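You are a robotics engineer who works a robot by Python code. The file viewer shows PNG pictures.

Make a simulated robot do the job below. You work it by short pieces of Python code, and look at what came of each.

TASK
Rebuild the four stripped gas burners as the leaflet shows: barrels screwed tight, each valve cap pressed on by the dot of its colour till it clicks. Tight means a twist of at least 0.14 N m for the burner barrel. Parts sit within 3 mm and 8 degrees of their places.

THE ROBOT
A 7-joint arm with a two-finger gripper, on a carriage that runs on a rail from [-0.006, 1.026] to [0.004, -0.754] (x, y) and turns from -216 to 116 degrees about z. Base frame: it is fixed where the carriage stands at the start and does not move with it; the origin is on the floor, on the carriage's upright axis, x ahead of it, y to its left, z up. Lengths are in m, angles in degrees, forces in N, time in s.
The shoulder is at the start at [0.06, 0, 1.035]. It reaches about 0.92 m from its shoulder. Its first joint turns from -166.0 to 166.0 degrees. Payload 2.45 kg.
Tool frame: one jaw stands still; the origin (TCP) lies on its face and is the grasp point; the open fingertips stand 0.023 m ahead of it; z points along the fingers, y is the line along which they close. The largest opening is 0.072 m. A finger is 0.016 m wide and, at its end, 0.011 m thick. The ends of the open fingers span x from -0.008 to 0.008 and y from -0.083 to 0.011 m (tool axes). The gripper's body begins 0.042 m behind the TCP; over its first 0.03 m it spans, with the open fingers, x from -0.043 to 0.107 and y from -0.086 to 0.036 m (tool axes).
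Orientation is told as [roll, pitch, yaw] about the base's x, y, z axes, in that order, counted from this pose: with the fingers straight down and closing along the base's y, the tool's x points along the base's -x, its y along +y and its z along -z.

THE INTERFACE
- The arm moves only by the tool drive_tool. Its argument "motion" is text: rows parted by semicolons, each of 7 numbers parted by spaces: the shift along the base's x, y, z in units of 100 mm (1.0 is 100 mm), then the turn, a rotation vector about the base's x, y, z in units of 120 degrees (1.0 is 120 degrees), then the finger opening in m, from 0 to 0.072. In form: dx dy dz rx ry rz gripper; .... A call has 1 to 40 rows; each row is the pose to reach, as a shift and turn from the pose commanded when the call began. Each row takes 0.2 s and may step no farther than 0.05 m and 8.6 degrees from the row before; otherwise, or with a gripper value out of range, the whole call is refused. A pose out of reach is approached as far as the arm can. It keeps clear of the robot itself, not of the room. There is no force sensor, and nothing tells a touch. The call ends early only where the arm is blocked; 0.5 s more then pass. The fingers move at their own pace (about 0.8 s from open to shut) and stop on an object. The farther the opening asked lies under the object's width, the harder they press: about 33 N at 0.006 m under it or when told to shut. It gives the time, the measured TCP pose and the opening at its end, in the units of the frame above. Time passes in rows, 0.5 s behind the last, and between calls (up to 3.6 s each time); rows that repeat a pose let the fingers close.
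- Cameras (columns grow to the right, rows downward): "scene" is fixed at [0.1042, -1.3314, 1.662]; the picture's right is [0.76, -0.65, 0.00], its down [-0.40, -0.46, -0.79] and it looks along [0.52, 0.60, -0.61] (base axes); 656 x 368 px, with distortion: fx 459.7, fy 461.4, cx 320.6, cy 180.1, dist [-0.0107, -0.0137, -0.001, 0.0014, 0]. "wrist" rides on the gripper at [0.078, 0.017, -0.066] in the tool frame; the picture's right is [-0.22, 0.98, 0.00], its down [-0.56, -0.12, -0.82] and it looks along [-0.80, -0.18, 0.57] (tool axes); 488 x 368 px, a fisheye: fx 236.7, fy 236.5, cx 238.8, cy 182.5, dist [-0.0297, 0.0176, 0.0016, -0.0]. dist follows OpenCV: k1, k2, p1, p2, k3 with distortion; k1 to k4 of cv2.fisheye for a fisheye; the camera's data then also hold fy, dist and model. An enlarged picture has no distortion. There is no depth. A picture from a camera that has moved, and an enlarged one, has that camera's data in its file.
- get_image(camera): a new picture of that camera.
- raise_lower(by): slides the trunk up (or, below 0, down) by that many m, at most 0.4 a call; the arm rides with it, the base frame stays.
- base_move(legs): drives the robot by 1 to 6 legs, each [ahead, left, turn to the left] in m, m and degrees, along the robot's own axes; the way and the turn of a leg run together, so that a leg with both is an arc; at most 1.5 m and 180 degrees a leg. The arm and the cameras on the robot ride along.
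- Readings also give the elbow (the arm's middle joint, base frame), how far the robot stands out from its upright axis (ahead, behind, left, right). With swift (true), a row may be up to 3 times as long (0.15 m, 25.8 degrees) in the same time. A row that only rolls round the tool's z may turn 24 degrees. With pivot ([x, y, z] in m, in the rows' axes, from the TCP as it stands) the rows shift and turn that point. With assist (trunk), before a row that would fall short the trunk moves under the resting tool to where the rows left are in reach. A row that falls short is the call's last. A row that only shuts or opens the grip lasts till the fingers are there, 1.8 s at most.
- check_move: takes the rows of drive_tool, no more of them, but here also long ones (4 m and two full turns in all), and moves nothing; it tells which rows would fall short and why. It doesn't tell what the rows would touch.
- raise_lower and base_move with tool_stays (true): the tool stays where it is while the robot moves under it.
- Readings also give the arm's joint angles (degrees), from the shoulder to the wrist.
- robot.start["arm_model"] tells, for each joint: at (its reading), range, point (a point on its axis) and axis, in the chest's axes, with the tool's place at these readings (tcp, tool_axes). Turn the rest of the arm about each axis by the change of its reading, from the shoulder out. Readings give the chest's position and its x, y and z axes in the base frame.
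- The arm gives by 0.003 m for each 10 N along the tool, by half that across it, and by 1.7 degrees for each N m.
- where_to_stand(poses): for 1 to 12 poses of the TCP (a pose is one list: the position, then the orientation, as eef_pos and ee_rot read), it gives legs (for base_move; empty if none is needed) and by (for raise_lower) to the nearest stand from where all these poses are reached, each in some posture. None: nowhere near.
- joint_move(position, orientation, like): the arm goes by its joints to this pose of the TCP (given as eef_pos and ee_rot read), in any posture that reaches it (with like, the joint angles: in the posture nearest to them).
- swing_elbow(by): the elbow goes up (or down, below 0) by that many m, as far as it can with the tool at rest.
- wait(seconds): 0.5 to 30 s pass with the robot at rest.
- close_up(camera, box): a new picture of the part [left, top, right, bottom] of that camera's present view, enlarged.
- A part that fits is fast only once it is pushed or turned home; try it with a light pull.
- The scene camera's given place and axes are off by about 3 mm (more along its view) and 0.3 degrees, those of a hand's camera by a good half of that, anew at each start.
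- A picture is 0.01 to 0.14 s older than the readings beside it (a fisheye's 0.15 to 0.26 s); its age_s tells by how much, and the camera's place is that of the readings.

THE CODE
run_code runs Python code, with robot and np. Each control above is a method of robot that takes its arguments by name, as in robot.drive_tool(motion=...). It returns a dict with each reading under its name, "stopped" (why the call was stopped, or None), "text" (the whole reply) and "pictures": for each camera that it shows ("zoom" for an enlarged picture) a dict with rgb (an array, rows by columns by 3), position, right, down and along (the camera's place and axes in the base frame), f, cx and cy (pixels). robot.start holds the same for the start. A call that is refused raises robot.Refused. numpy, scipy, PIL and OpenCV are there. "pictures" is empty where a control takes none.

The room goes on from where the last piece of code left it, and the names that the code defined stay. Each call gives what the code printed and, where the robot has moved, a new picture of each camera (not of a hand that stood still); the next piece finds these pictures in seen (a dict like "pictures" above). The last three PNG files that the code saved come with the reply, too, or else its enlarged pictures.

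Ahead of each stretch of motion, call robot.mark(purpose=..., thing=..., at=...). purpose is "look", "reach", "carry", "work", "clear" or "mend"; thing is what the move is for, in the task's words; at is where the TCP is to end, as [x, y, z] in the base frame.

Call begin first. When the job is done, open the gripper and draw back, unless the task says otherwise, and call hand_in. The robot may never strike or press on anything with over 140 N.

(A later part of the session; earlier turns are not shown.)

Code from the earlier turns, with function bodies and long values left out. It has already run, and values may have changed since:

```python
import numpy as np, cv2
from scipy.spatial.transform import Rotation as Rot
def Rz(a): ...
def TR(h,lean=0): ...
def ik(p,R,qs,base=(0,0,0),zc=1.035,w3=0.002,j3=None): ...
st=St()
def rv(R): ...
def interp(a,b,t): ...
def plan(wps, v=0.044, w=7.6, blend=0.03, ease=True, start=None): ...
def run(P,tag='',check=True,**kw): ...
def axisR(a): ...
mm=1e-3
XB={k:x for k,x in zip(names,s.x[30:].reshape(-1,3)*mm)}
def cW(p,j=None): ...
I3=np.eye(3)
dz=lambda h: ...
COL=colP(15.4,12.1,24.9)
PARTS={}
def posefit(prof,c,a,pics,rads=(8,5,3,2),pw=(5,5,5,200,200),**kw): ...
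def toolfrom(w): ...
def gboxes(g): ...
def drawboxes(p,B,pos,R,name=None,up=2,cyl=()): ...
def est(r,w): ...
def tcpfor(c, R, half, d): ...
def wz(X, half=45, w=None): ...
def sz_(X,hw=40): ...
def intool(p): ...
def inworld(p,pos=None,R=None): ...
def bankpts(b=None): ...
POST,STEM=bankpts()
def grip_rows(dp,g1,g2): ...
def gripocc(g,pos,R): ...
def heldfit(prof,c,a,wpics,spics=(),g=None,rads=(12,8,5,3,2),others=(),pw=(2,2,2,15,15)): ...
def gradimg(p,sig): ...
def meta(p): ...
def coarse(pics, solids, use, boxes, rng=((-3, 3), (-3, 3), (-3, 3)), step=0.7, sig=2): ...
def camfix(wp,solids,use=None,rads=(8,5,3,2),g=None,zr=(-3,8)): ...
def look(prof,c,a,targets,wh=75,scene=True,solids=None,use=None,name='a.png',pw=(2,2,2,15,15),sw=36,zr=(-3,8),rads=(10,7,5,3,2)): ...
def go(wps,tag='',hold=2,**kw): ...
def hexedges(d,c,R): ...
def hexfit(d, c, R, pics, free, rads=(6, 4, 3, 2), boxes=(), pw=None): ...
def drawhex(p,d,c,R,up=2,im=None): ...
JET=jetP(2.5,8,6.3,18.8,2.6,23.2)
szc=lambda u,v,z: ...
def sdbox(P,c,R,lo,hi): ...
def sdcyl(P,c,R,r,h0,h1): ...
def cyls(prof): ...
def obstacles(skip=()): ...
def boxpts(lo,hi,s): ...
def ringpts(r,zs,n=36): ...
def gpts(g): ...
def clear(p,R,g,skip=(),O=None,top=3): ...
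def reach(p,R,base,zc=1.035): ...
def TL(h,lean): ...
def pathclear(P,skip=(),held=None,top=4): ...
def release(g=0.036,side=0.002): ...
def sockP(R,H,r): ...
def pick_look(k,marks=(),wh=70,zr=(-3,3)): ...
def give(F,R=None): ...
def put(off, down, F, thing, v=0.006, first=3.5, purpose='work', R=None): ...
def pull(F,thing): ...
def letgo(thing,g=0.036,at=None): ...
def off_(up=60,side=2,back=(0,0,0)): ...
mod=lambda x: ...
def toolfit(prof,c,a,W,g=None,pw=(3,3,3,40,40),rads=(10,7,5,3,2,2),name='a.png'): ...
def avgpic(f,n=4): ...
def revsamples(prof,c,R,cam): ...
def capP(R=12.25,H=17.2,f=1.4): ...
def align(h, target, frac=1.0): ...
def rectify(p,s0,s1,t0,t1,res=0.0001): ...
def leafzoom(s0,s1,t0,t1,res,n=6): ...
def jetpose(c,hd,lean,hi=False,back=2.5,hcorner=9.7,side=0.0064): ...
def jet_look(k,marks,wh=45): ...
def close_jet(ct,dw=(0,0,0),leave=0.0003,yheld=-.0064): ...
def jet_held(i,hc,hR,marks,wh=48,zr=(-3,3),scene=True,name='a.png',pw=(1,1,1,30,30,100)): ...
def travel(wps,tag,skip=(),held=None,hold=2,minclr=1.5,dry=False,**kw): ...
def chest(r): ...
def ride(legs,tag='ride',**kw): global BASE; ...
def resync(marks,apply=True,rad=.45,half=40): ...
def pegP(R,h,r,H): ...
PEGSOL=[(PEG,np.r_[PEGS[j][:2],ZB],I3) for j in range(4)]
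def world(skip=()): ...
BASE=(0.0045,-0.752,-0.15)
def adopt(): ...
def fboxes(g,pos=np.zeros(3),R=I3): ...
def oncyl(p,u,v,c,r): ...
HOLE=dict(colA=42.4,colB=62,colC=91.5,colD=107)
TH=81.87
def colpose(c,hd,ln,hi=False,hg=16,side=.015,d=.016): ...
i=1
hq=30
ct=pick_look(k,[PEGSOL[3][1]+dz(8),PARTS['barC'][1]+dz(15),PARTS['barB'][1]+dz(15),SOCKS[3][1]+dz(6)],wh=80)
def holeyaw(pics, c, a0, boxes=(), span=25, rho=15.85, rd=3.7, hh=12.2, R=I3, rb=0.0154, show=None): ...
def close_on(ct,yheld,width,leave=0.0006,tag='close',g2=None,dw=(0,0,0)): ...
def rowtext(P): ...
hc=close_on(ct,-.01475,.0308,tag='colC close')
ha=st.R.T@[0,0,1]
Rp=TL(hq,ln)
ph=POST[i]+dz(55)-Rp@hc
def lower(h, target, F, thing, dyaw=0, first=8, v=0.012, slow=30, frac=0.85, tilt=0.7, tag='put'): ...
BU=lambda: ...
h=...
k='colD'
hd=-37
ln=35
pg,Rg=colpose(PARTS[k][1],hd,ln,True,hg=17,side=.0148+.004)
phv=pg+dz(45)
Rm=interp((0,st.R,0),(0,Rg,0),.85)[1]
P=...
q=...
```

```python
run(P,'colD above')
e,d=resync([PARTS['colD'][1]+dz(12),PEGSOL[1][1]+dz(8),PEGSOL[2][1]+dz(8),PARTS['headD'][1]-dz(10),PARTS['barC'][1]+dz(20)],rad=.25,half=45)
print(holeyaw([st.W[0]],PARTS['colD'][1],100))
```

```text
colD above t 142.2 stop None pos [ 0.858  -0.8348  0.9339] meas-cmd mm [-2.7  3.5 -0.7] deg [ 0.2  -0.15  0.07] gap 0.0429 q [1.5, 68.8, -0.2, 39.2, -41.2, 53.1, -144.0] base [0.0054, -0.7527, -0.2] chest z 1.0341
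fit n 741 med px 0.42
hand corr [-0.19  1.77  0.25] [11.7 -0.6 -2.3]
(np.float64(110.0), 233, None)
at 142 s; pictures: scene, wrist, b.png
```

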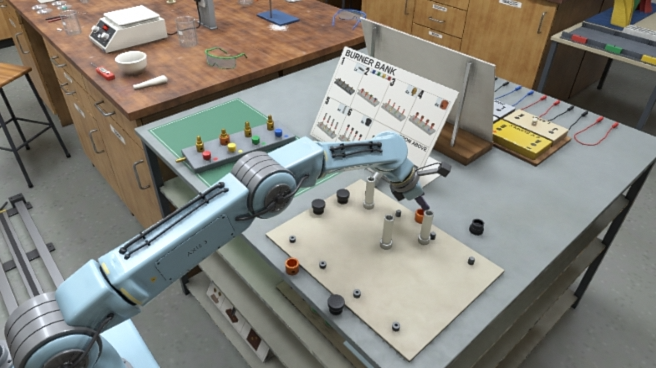

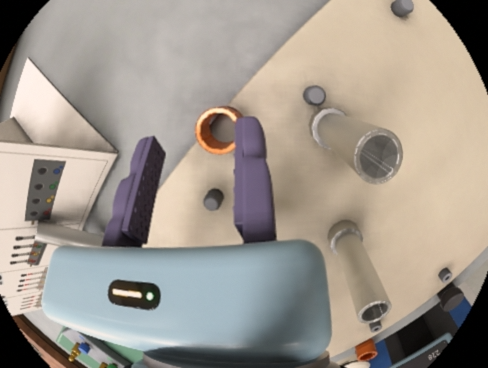

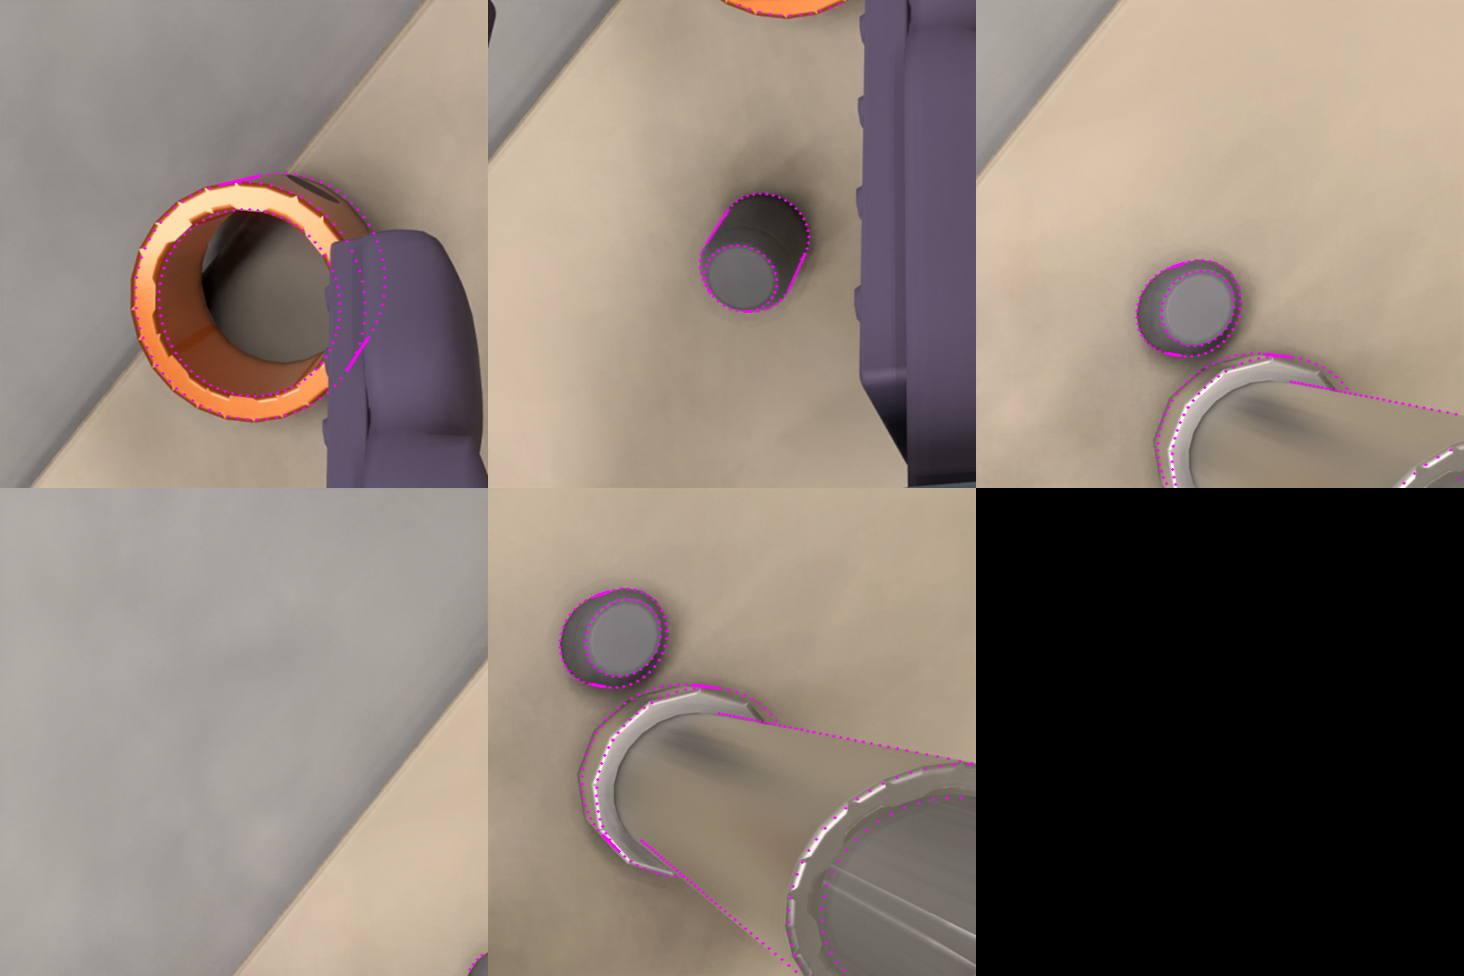

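```python
print('hole',oncyl(st.W[0],313.5,189,PARTS['colD'][1],.0158))
st.p=st.p+e
travel([(pg+dz(25),Rg,None,0.02),(pg,None,None,0.015)],'colD pre',hold=2)
ct=pick_look(k,[PEGSOL[1][1]+dz(8),PEGSOL[2][1]+dz(8),PARTS['barC'][1]+dz(20)],wh=80)
```

```text
hole (np.float64(-74.8), np.float64(15.1))
7 rows; clear [(3.4, 'F:colD', 2), (6.7, 'F:board', 4), (11.2, 'B:barC', 2), (14.7, 'F:table', 4), (28.9, 'F:peg3', 4), (29.7, 'F:barC', 4)]
colD pre t 143.7 stop None pos [ 0.8611 -0.8365  0.8885] meas-cmd mm [ 0.4  1.8 -1.1] deg [ 0.2  -0.15  0.07] gap 0.0429 q [1.5, 72.4, -0.7, 39.2, -41.2, 49.2, -140.8] base [0.0054, -0.7527, -0.2] chest z 1.0341
fit n 625 med px 0.48
cam corr [ 1.22 -0.81 -0.98  9.1   0.65 -0.16] base in tool [ -9.97 -17.83  29.01]
at 144 s; pictures: scene, wrist, a.png
```

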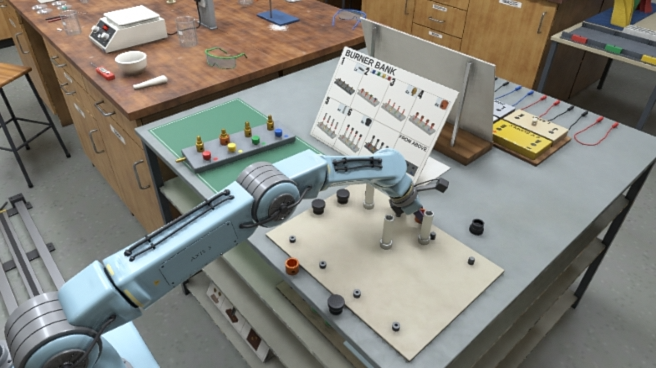

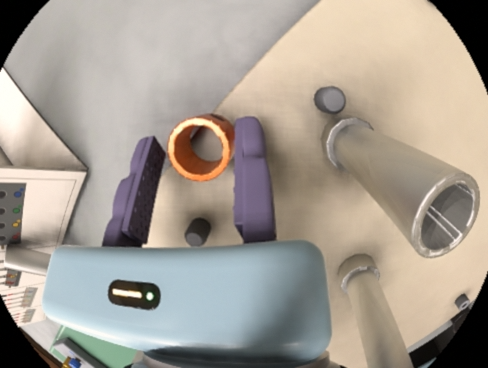

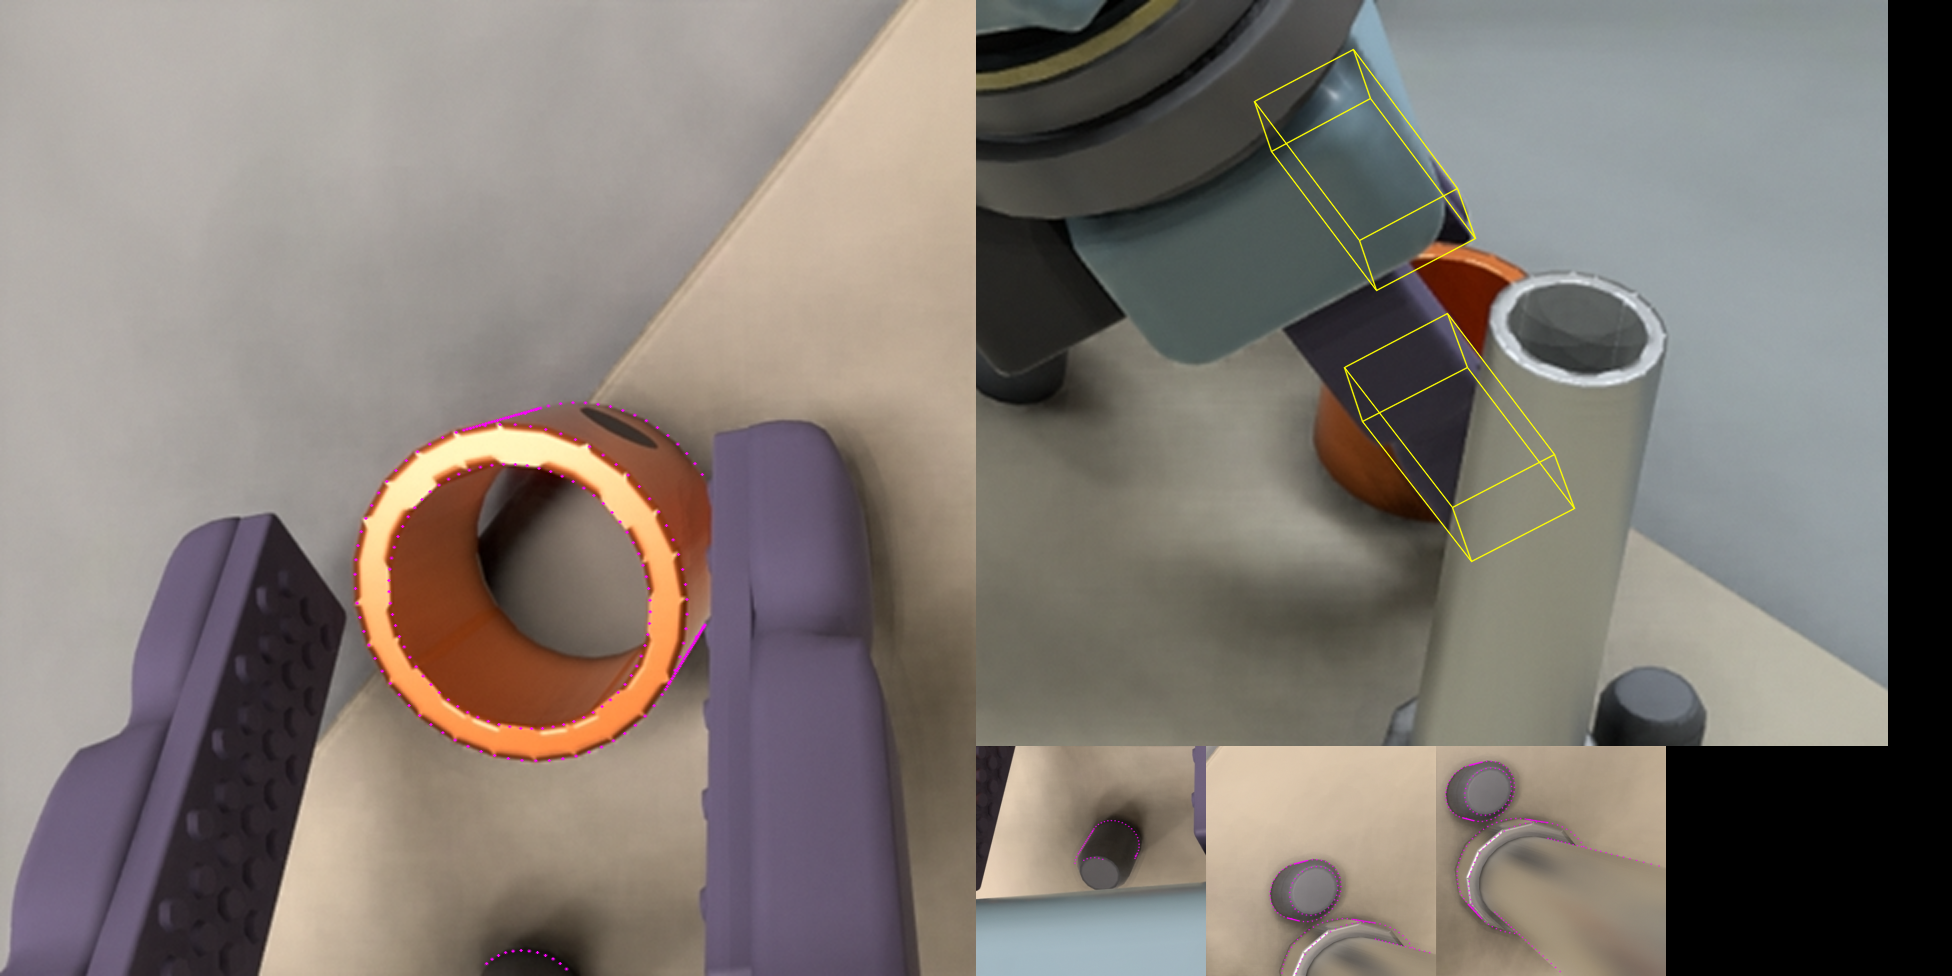

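```python
import inspect
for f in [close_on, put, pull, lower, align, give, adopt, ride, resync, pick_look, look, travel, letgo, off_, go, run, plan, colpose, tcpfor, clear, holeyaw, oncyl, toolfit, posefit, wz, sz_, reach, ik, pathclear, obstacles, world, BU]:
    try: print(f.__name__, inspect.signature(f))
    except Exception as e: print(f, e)
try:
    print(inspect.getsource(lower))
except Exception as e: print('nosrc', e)
print(st.p, st.g, st.d, ct, BASE)
print({k:(np.round(v[1],4)) for k,v in PARTS.items()})
print(oncyl(st.W[0],309.3,213.3,PARTS['colD'][1],.0158))
```

```text
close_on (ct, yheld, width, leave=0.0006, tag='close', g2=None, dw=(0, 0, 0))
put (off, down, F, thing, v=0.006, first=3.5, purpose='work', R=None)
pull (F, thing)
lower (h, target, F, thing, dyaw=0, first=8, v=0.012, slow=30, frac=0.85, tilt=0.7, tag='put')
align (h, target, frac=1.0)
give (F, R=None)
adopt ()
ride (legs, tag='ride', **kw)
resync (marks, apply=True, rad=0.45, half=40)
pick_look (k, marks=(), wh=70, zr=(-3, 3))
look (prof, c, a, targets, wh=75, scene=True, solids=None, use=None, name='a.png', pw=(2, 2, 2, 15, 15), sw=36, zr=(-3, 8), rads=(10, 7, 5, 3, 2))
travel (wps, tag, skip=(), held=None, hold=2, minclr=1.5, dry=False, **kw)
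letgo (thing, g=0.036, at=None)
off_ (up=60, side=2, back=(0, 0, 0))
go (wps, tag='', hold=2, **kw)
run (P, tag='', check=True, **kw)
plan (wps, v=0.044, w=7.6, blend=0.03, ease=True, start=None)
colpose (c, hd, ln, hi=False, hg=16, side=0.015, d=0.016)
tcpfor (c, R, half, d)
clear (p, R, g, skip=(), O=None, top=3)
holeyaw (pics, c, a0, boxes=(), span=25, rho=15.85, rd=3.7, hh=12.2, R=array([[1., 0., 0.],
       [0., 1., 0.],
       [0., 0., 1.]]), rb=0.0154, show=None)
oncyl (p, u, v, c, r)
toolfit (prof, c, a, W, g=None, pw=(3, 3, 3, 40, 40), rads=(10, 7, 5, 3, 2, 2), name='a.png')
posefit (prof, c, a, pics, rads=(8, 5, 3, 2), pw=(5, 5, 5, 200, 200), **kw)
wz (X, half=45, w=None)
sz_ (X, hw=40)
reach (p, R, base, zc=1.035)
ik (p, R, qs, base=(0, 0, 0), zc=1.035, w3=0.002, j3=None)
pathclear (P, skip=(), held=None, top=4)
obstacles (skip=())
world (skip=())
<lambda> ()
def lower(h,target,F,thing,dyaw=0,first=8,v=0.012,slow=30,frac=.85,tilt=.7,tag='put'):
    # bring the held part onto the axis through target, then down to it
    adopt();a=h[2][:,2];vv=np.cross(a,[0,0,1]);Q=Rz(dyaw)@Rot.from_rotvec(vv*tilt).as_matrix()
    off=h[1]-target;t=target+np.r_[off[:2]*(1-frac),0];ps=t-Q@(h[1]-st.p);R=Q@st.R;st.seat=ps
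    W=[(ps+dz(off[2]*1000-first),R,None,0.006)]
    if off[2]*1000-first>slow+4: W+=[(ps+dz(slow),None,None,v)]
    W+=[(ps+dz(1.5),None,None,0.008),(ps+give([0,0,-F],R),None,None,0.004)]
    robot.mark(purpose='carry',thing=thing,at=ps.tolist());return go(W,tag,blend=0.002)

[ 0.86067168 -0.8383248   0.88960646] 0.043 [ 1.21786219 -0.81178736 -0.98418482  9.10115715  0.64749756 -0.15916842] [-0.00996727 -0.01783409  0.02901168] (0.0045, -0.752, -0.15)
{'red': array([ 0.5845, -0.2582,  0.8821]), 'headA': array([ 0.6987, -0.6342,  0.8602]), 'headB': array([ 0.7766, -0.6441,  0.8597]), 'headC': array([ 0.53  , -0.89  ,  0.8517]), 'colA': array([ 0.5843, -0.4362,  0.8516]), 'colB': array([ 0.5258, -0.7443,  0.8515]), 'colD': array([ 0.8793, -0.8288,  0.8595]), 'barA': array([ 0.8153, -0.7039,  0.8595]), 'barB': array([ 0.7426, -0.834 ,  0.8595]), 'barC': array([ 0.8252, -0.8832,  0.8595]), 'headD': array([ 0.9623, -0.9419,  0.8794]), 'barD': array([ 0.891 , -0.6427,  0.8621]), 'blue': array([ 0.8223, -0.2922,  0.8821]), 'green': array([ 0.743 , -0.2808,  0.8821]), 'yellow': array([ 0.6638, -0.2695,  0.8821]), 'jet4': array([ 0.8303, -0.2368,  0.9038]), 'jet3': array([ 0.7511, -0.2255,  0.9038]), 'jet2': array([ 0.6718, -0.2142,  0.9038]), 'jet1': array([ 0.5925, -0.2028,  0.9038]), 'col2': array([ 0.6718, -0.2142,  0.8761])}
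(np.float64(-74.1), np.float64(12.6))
at 144 s; pictures: none, as the robot has not moved
```

```python
adopt()
robot.mark(purpose='reach',thing='air collar',at=st.p.tolist())
hc=close_on(ct,-.01475,.0308);print(hc, st.last['finger_gap'])
colD_=PARTS.pop('colD')
hR=st.R.T@I3
# hover pose for post 1 with the base at y=-0.5
Rp=TR(-60.6,35);pp=POST[0]+dz(40)-Rp@hc
for by in(-.5,-.45,-.55,-.6):
    q,e=ik(pp,Rp,np.array(st.last['joints'] if 'joints' in st.last else [1.5,72,-.7,39,-41,49,-141],float),base=(.003,by,0));print(by,reach(pp,Rp,(.003,by,0)),q.round(0),round(e,2))
print(st.last.keys(),pp,st.p)
```

```text
close t 144.4 stop None pos [ 0.8627 -0.8349  0.888 ] meas-cmd mm [-0.7  2.3 -0.6] deg [ 0.2  -0.15  0.07] gap 0.0301 q [1.4, 72.9, -0.6, 38.2, -41.3, 49.8, -141.1] base [0.0054, -0.7527, -0.2] chest z 1.0341
[-0.00996727 -0.01475     0.02901168] 0.0301
-0.5 0.6058 [-40.  49.  -1.  81. -59.  75. -78.] 0.0
-0.45 0.575 [-37.  45.  -1.  90. -60.  68. -75.] 0.0
-0.55 0.639 [-44.  53.  -1.  72. -59.  82. -82.] 0.0
-0.6 0.6742 [-47.  59.  -1.  59. -61.  91. -88.] 0.0
dict_keys(['stopped', 'text', 't', 'eef_pos', 'ee_rot', 'finger_gap', 'joint angles', 'elbow', "joints allow a turn about the tool's z of", 'trunk travel left (down, up)', 'robot x, y, heading', 'stands out', 'chest position', 'chest axes', 'pictures']) [ 0.57549373 -0.20270226  0.94559561] [ 0.8633845  -0.83715271  0.88862227]
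at 144 s; pictures: scene, wrist
```

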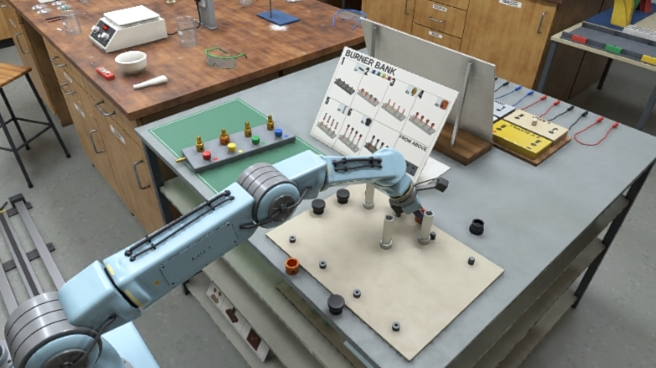

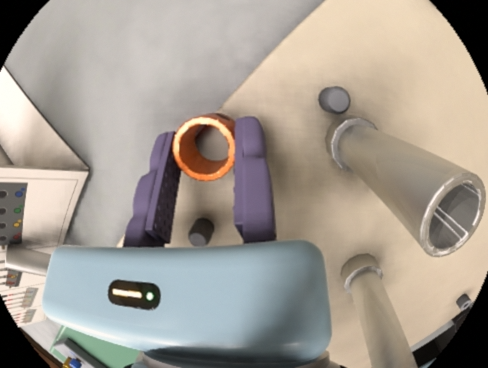

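```python
dy=0.252
ph=POST[0]+dz(62)-Rp@hc
p1=ph+np.array([0.0014,-dy,0])
W=[(st.p+dz(12),None,None,0.015),(st.p+dz(125),None,None),(np.r_[0.70,-0.64,1.03],TR(-50,35),None),(p1,Rp,None)]
P=travel(W,'carry',held=(COL,hc,hR,0.0301),dry=True,hold=0,blend=0.04)
q=np.array(st.last['joint angles'],float)
for p,R,g in P[::3]:
    q,e=ik(p,R,q,base=BASE);print(p.round(3),q.round(0),round(e,2),reach(p,R,BASE))
```

```text
16 rows; clear [(2.0, 'H:board', 0), (8.1, 'F:board', 0), (10.0, 'H:table', 0), (13.3, 'B:barC', 0), (16.1, 'F:table', 0), (31.4, 'F:peg3', 0)]
[ 0.863 -0.837  0.893] [   1.   73.   -1.   38.  -41.   51. -142.] 0.0 0.7161
[ 0.857 -0.83   1.004] [   1.   65.   -1.   35.  -41.   62. -150.] 0.0 0.7198
[ 0.777 -0.733  1.022] [  -9.   49.   -1.   65.  -51.   57. -123.] 0.0 0.6584
[ 0.697 -0.634  1.026] [ -20.   42.   -1.   79.  -58.   63. -104.] 0.0 0.6156
[ 0.628 -0.531  0.993] [-32.  44.  -1.  83. -60.  70. -88.] 0.0 0.6012
[ 0.577 -0.455  0.968] [-41.  47.  -1.  81. -60.  77. -81.] 0.0 0.6083
at 144 s; pictures: none, as the robot has not moved
```

```python
robot.mark(purpose='carry',thing='air collar',at=ph.tolist())
run(P,'carry')
ride([[0,dy,0]])
print(st.p,ph)
h=look(COL,st.p+st.R@hc,[0,0,1],[POST[0]+dz(20),STEM[0]+dz(10),POST[1]+dz(20)],solids=world(),use=BU())
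print((h[1]-POST[0])*1000)
print(holeyaw([st.W[0],st.S],h[1],82,R=I3,boxes=fboxes(st.last['finger_gap'],st.p+st.d[:3]*mm,st.R)))
```

```text
carry t 148.1 stop None pos [ 0.5765 -0.4508  0.9669] meas-cmd mm [-0.4  3.9 -0.7] deg [-0.05 -0.12  0.16] gap 0.0295 q [-48.7, 48.0, -14.3, 80.2, -47.8, 72.4, -86.0] base [0.0054, -0.7527, -0.2] chest z 1.0346
ride t 150.1 stop None pos [ 0.5767 -0.2035  0.9672] meas-cmd mm [ 0.6  4.2 -0.4] deg [-0.   -0.    0.12] gap 0.0295 q [-48.7, 47.9, -14.3, 80.3, -47.8, 72.3, -86.0] base [0.0022, -0.4987, -0.3] chest z 1.0338
BASE [ 0.0021 -0.5009 -0.4755] [1.0, -0.0083, 0.0001]
[ 0.57611519 -0.20765479  0.96759561] [ 0.57549373 -0.20270226  0.96759561]
fit n 986 med px 0.37
fit n 323 med px 0.49
cam corr [ 0.28  1.44 -0.06  0.73 -7.39  4.22] in tool [ -9.86 -15.62  28.99] axis [-0.012  0.008  1.   ]
[ 1.69526268 -3.25126203 62.01906255]
(np.float64(81.0), -245, array([79.5, 82.5]))
at 150 s; pictures: scene, wrist, a.png
```

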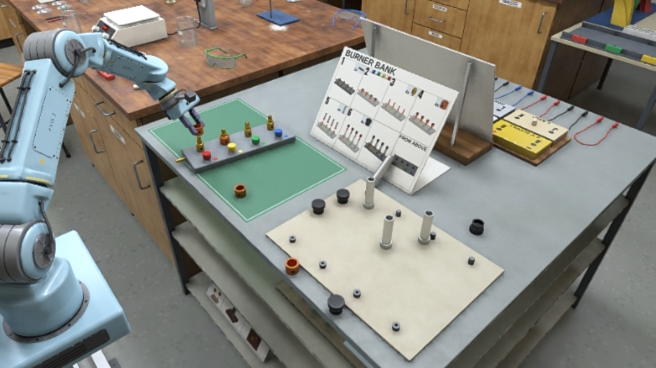

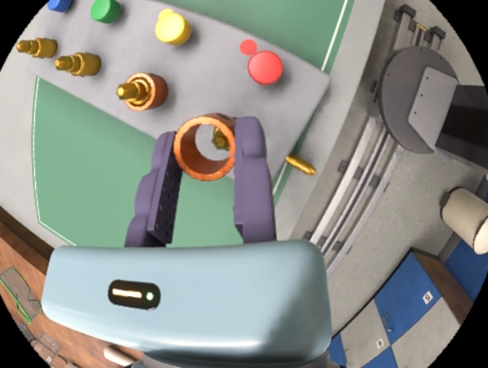

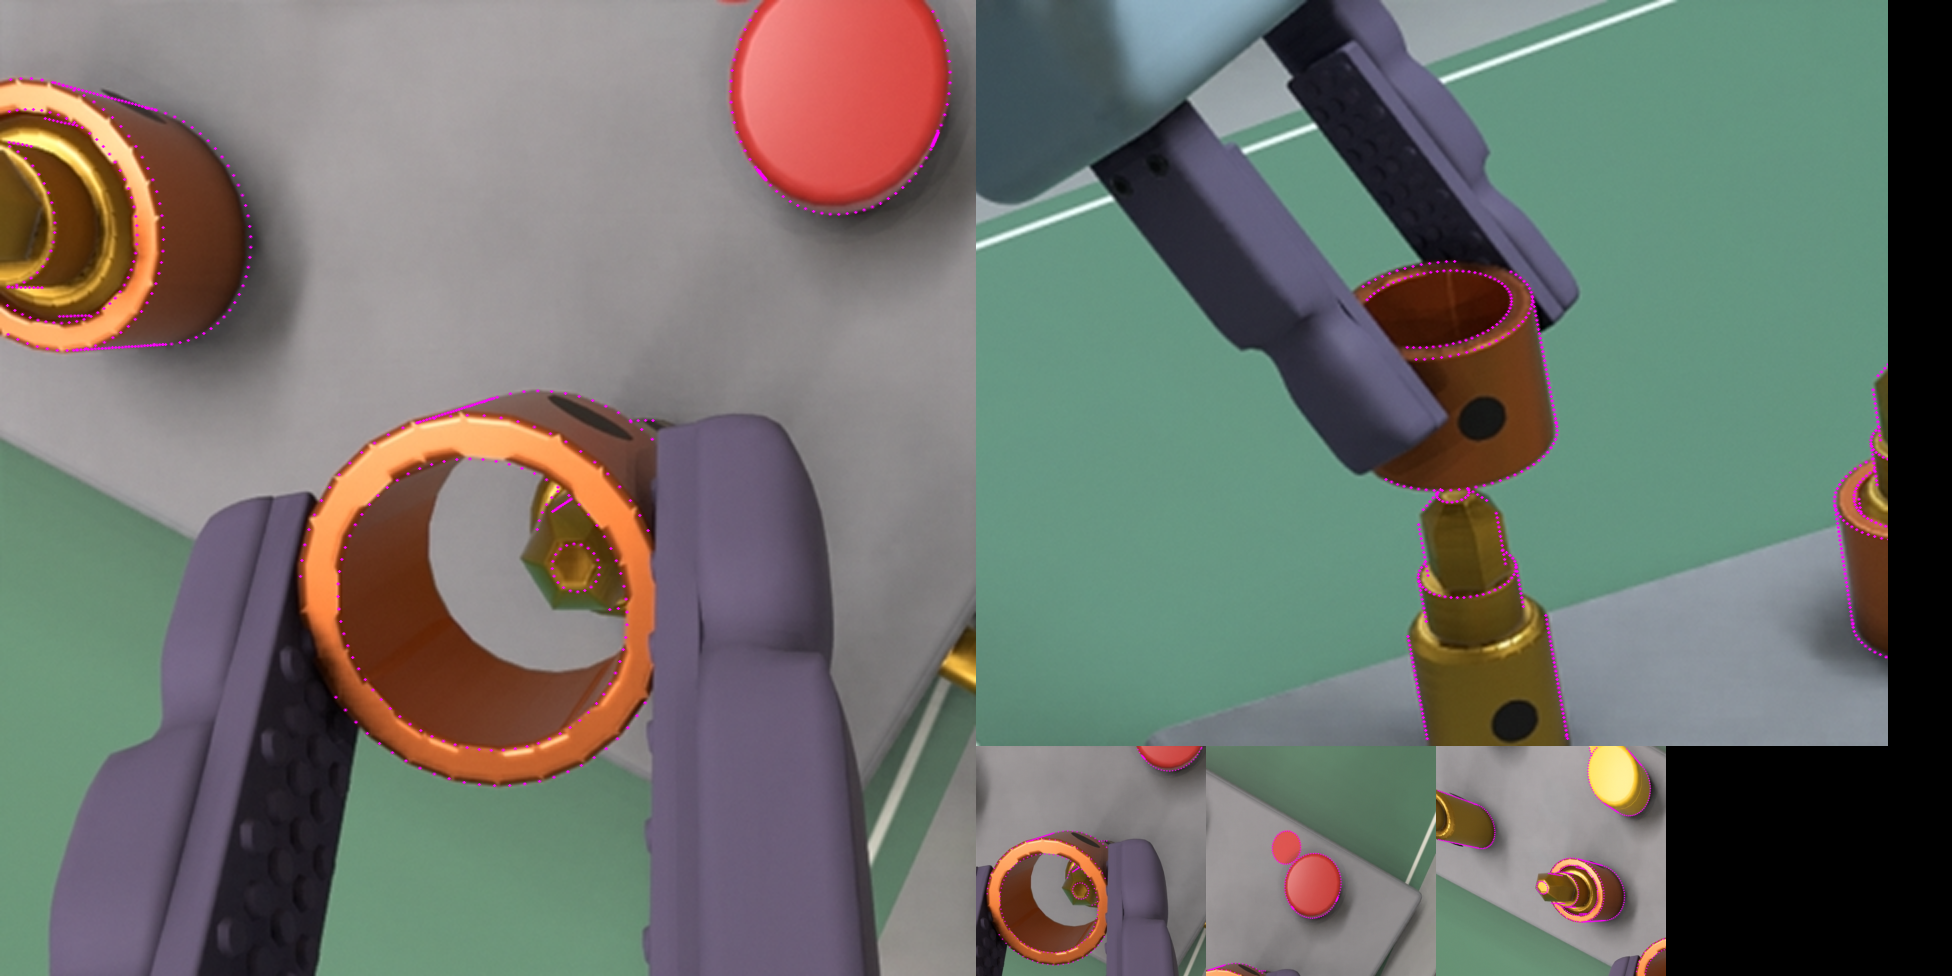

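```python
def approach(h,target,up,thing,dyaw=0,frac=.9,tilt=.7,first=6,v=0.012):
    adopt();a=h[2][:,2];vv=np.cross(a,[0,0,1]);Q=Rz(dyaw)@Rot.from_rotvec(vv*tilt).as_matrix()
    off=h[1]-target;t=target+np.r_[off[:2]*(1-frac),0];hl=st.R.T@(h[1]-st.p);ps=t-Q@(h[1]-st.p);R=Q@st.R;st.seat=ps
    W=[(ps+dz(off[2]*1000-first),R,None,0.008),(ps+dz(up),None,None,v)]
    robot.mark(purpose='carry',thing=thing,at=ps.tolist());go(W,'approach',blend=0.003);return hl
hl=approach(h,POST[0],31,'air collar',dyaw=0.7)
h=look(COL,st.p+st.R@hl,[0,0,1],[POST[2]+dz(20),STEM[0]+dz(10),POST[1]+dz(20)],solids=world(),use=BU())
print((h[1]-POST[0])*1000)
```

```text
approach t 151.6 stop None pos [ 0.5751 -0.2007  0.9354] meas-cmd mm [-0.   3.  -1.3] deg [ 0.06 -0.17 -0.04] gap 0.0295 q [-48.4, 50.3, -13.5, 81.3, -47.1, 68.6, -83.0] base [0.0034, -0.502, -0.4] chest z 1.034
fit n 1578 med px 0.39
fit n 325 med px 0.44
cam corr [-0.28  0.34 -0.68  2.02 -7.64  1.92] in tool [ -9.87 -15.68  28.92] axis [0.004 0.007 1.   ]
[-0.0815095   0.08490783 30.37583207]
at 152 s; pictures: scene, wrist, a.png
```

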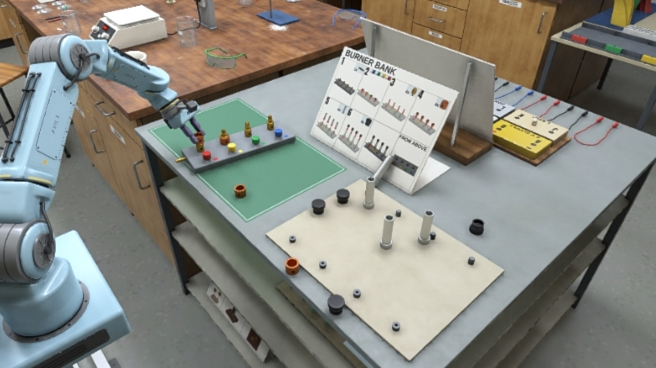

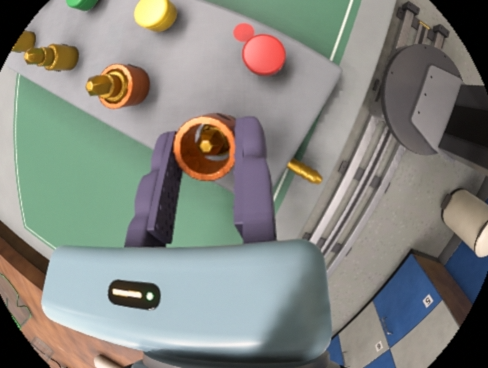

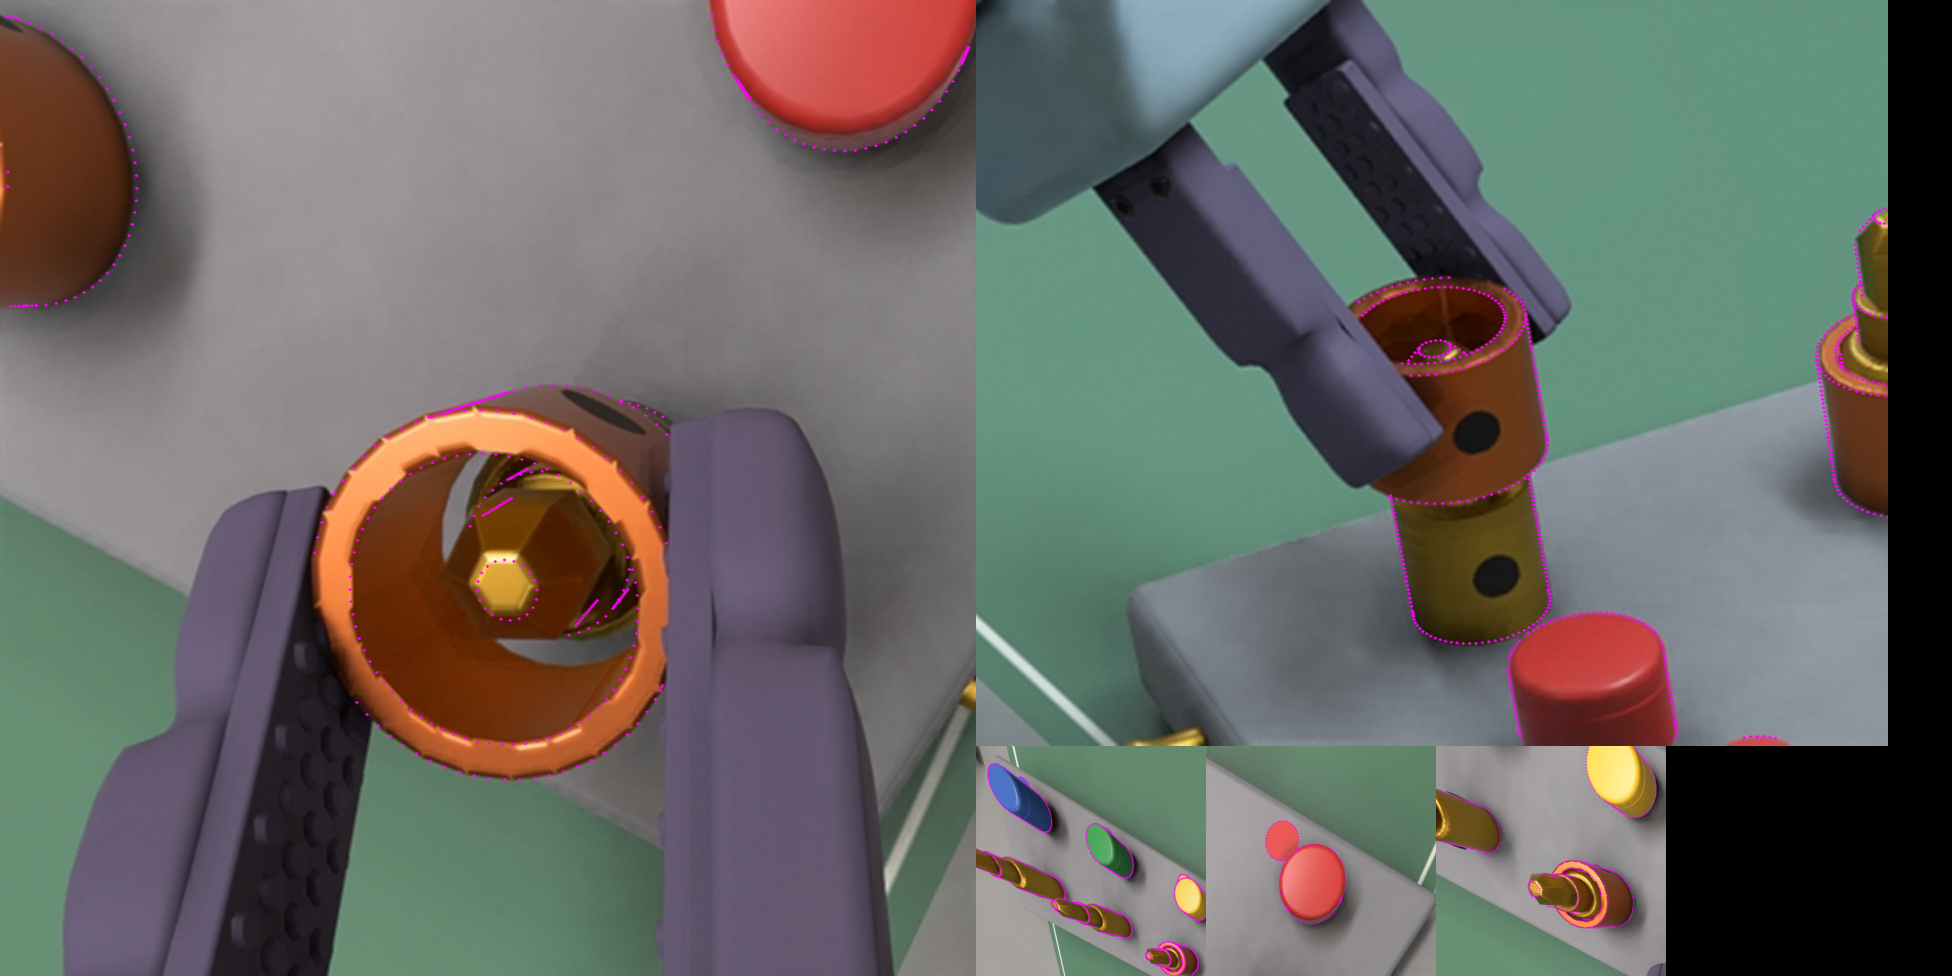

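```python
def seat(h,target,F,thing,dyaw=0,frac=.85,tilt=.7,v=.008,purpose='carry'):
    adopt();a=h[2][:,2];vv=np.cross(a,[0,0,1]);Q=Rz(dyaw)@Rot.from_rotvec(vv*tilt).as_matrix()
    off=h[1]-target;t=target+np.r_[off[:2]*(1-frac),0];hl=st.R.T@(h[1]-st.p);ps=t-Q@(h[1]-st.p);R=Q@st.R;st.seat=ps
    W=[(ps+dz(off[2]*1000-2),R,None,0.004),(ps+dz(1.5),None,None,v),(ps+give([0,0,-F],R),None,None,0.004)]
    robot.mark(purpose=purpose,thing=thing,at=ps.tolist());go(W,'seat',blend=0.002);return hl
hl=seat(h,POST[0],7,'air collar')
h=look(COL,st.seat+st.R@hl,[0,0,1],[POST[2]+dz(20),STEM[0]+dz(10),POST[1]+dz(20)],solids=world(),use=BU())
print((h[1]-POST[0])*1000)
print(holeyaw([st.W[0],st.S],h[1],82,R=I3,boxes=fboxes(st.last['finger_gap'],st.p+st.d[:3]*mm,st.R)))
```

```text
seat t 153.5 stop None pos [ 0.5754 -0.1997  0.9045] meas-cmd mm [0.3 4.3 0.7] deg [-0.39 -0.31 -0.03] gap 0.0295 q [-48.4, 53.1, -13.3, 81.8, -46.9, 65.3, -79.6] base [0.0034, -0.502, -0.4] chest z 1.0341
fit n 1335 med px 0.37
fit n 259 med px 0.46
cam corr [-0.32  0.99  1.8  -1.08 -9.43  1.25] in tool [-10.6  -16.55  29.37] axis [-0.001 -0.025  1.   ]
[ 0.48372433  1.31169664 -0.75665917]
(np.float64(84.0), 54, None)
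at 154 s; pictures: scene, wrist, a.png
```

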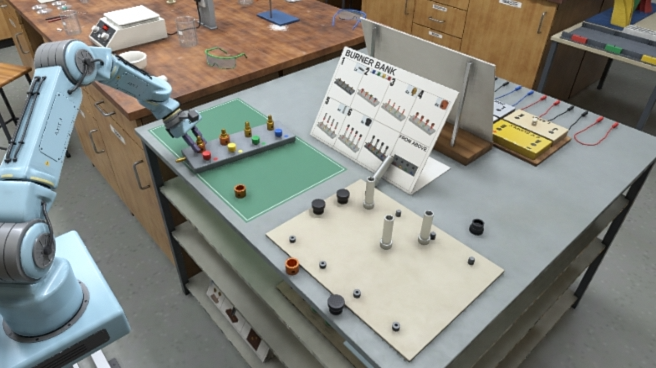

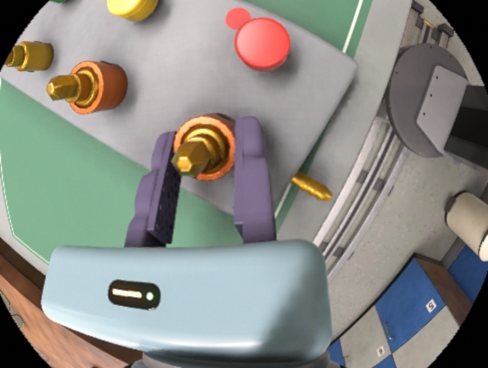

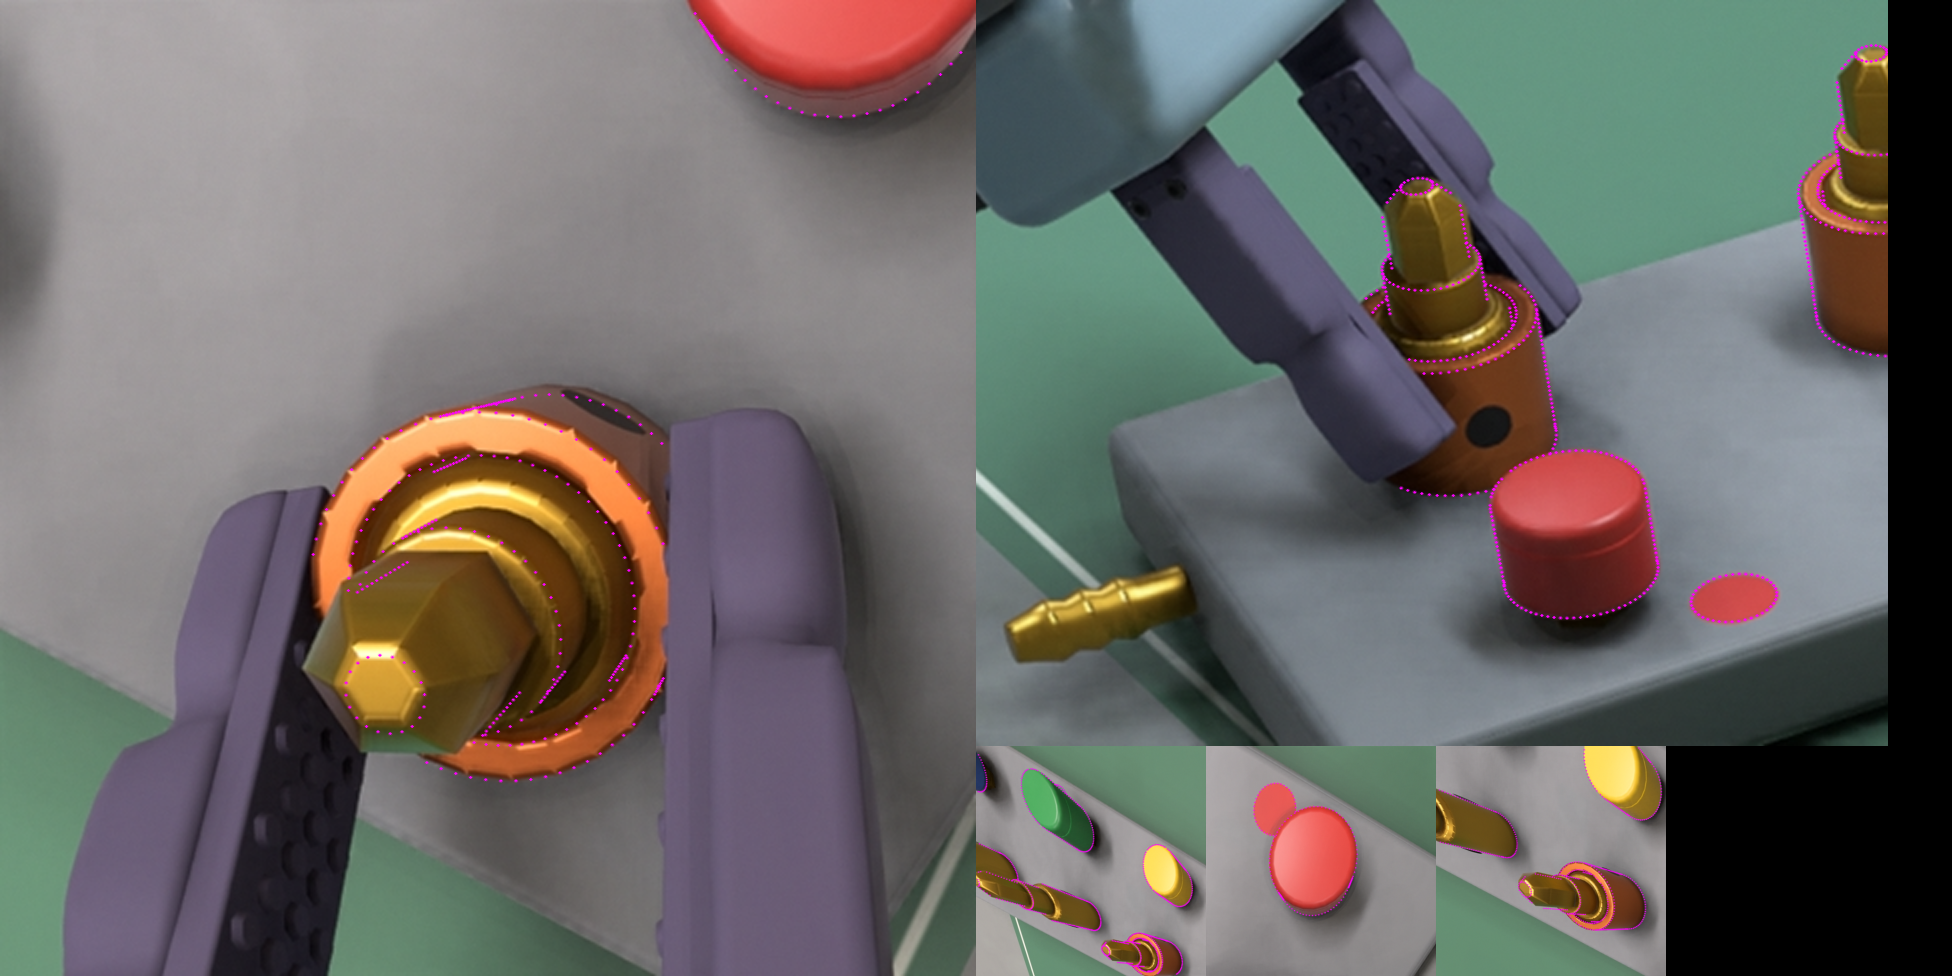

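```python
PARTS['col1']=(COL,POST[0].copy(),I3)
def qs(P,step=3,base=None,zc=None):
    q=np.array(st.last['joint angles'],float);base=base or BASE;zc=zc or st.last['chest position'][2]
    for n,(p,R,g) in enumerate(P):
        q,e=ik(p,R,q,base=base,zc=zc)
        if n%step==0 or n==len(P)-1 or e>.5: print(n,p.round(3),q.round(0),round(e,2),reach(p,R,base,zc),round(g,4))
    return q
k='colB';c=PARTS[k][1]
print(HOLE)
pB,RB=colpose(c,2,15,side=.0154+.003)
print(pB,clear(pB,RB,.043,top=5))
p3,R3=colpose(POST[2],22,15,side=.0148);print(reach(p3,R3,BASE),clear(p3,R3,.037,top=5))
s0=(st.seat,st.R,.037)
W=[(st.seat+st.R[:,1]*2*mm+dz(5),None,None,0.015),(st.seat+st.R[:,1]*2*mm+dz(62),None,None),(pB+dz(75),RB,.043),(pB+dz(25),None,None),(pB,None,None,.015)]
P=plan(W,start=s0);qs(P)
sp=st.p.copy();st.p=st.seat.copy();sg=st.g;st.g=.037;print(pathclear(P,top=6));st.p=sp;st.g=sg
```

```text
{'colA': 42.4, 'colB': 62, 'colC': 91.5, 'colD': 107}
[ 0.52106347 -0.72607137  0.8829549 ] [(3.0, 'F:colB'), (7.2, 'F:table'), (11.6, 'F:board'), (37.5, 'F:sock2'), (45.4, 'B:colB')]
0.6928 [(3.5, 'F:post3'), (7.2, 'F:bank'), (7.9, 'F:green'), (8.5, 'F:jet3'), (17.2, 'F:stem3')]
0 [ 0.573 -0.204  0.911] [-48.  52. -13.  83. -46.  65. -80.] 0.0 0.6012 0.037
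3 [ 0.567 -0.263  0.966] [-44.  42. -13.  90. -44.  64. -73.] 0.0 0.5714 0.0377
6 [ 0.558 -0.357  0.965] [-34.  36. -13. 102. -38.  53. -58.] 0.0 0.5223 0.0388
9 [ 0.549 -0.451  0.963] [-23.  31. -13. 110. -29.  42. -48.] 0.0 0.4848 0.0398
12 [ 0.539 -0.544  0.961] [ -9.  29. -13. 115. -15.  34. -48.] 0.0 0.4641 0.0409
15 [ 0.53  -0.638  0.96 ] [  5.  29. -13. 115.   5.  30. -57.] 0.0 0.4632 0.042
18 [ 0.521 -0.726  0.939] [ 18.  33. -13. 112.  27.  31. -69.] 0.0 0.4768 0.043
21 [ 0.521 -0.726  0.883] [ 18.  40. -13. 113.  42.  25. -81.] 0.0 0.4707 0.043
[(1.2, 'F:col1', 0), (3.0, 'F:colB', 20), (5.3, 'F:post1', 0), (7.2, 'F:table', 21), (8.5, 'F:bank', 0), (10.3, 'F:jet1', 0)]
at 154 s; pictures: none, as the robot has not moved
```

```python
letgo('air collar',.037)
robot.mark(purpose='reach',thing='air collar',at=pB.tolist())
travel(W,'to colB',minclr=1.0)
ct=pick_look('colB',marks=[XB['sock1'],XB['sock2']])
print(holeyaw([st.W[0],st.S],c,62,boxes=fboxes(st.last['finger_gap'],st.p+st.d[:3]*mm,st.R)))
```

```text
let go t 154.2 stop None pos [ 0.5755 -0.1996  0.9047] meas-cmd mm [ 0.7  4.  -0.9] deg [-0.17  0.1  -0.2 ] gap 0.0367 q [-48.1, 53.1, -13.0, 81.6, -46.6, 65.6, -80.1] base [0.0034, -0.5021, -0.4] chest z 1.034
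24 rows; clear [(1.2, 'F:col1', 0), (3.0, 'F:colB', 20), (5.3, 'F:post1', 0), (7.2, 'F:table', 21), (8.5, 'F:bank', 0), (10.3, 'F:jet1', 0)]
to colB t 159.1 stop None pos [ 0.5209 -0.7232  0.8821] meas-cmd mm [-0.2  2.9 -0.9] deg [-0.39  0.19  0.3 ] gap 0.0427 q [27.6, 38.7, -0.6, 113.6, 23.2, 19.1, -61.8] base [0.0034, -0.502, -0.4] chest z 1.0338
fit n 683 med px 0.32
cam corr [-1.6   1.84  0.33 -9.86 -4.82  4.79] base in tool [  3.46 -20.01  32.83]
(np.float64(62.0), -226, array([61.5, 62.5]))
at 159 s; pictures: scene, wrist, a.png
```

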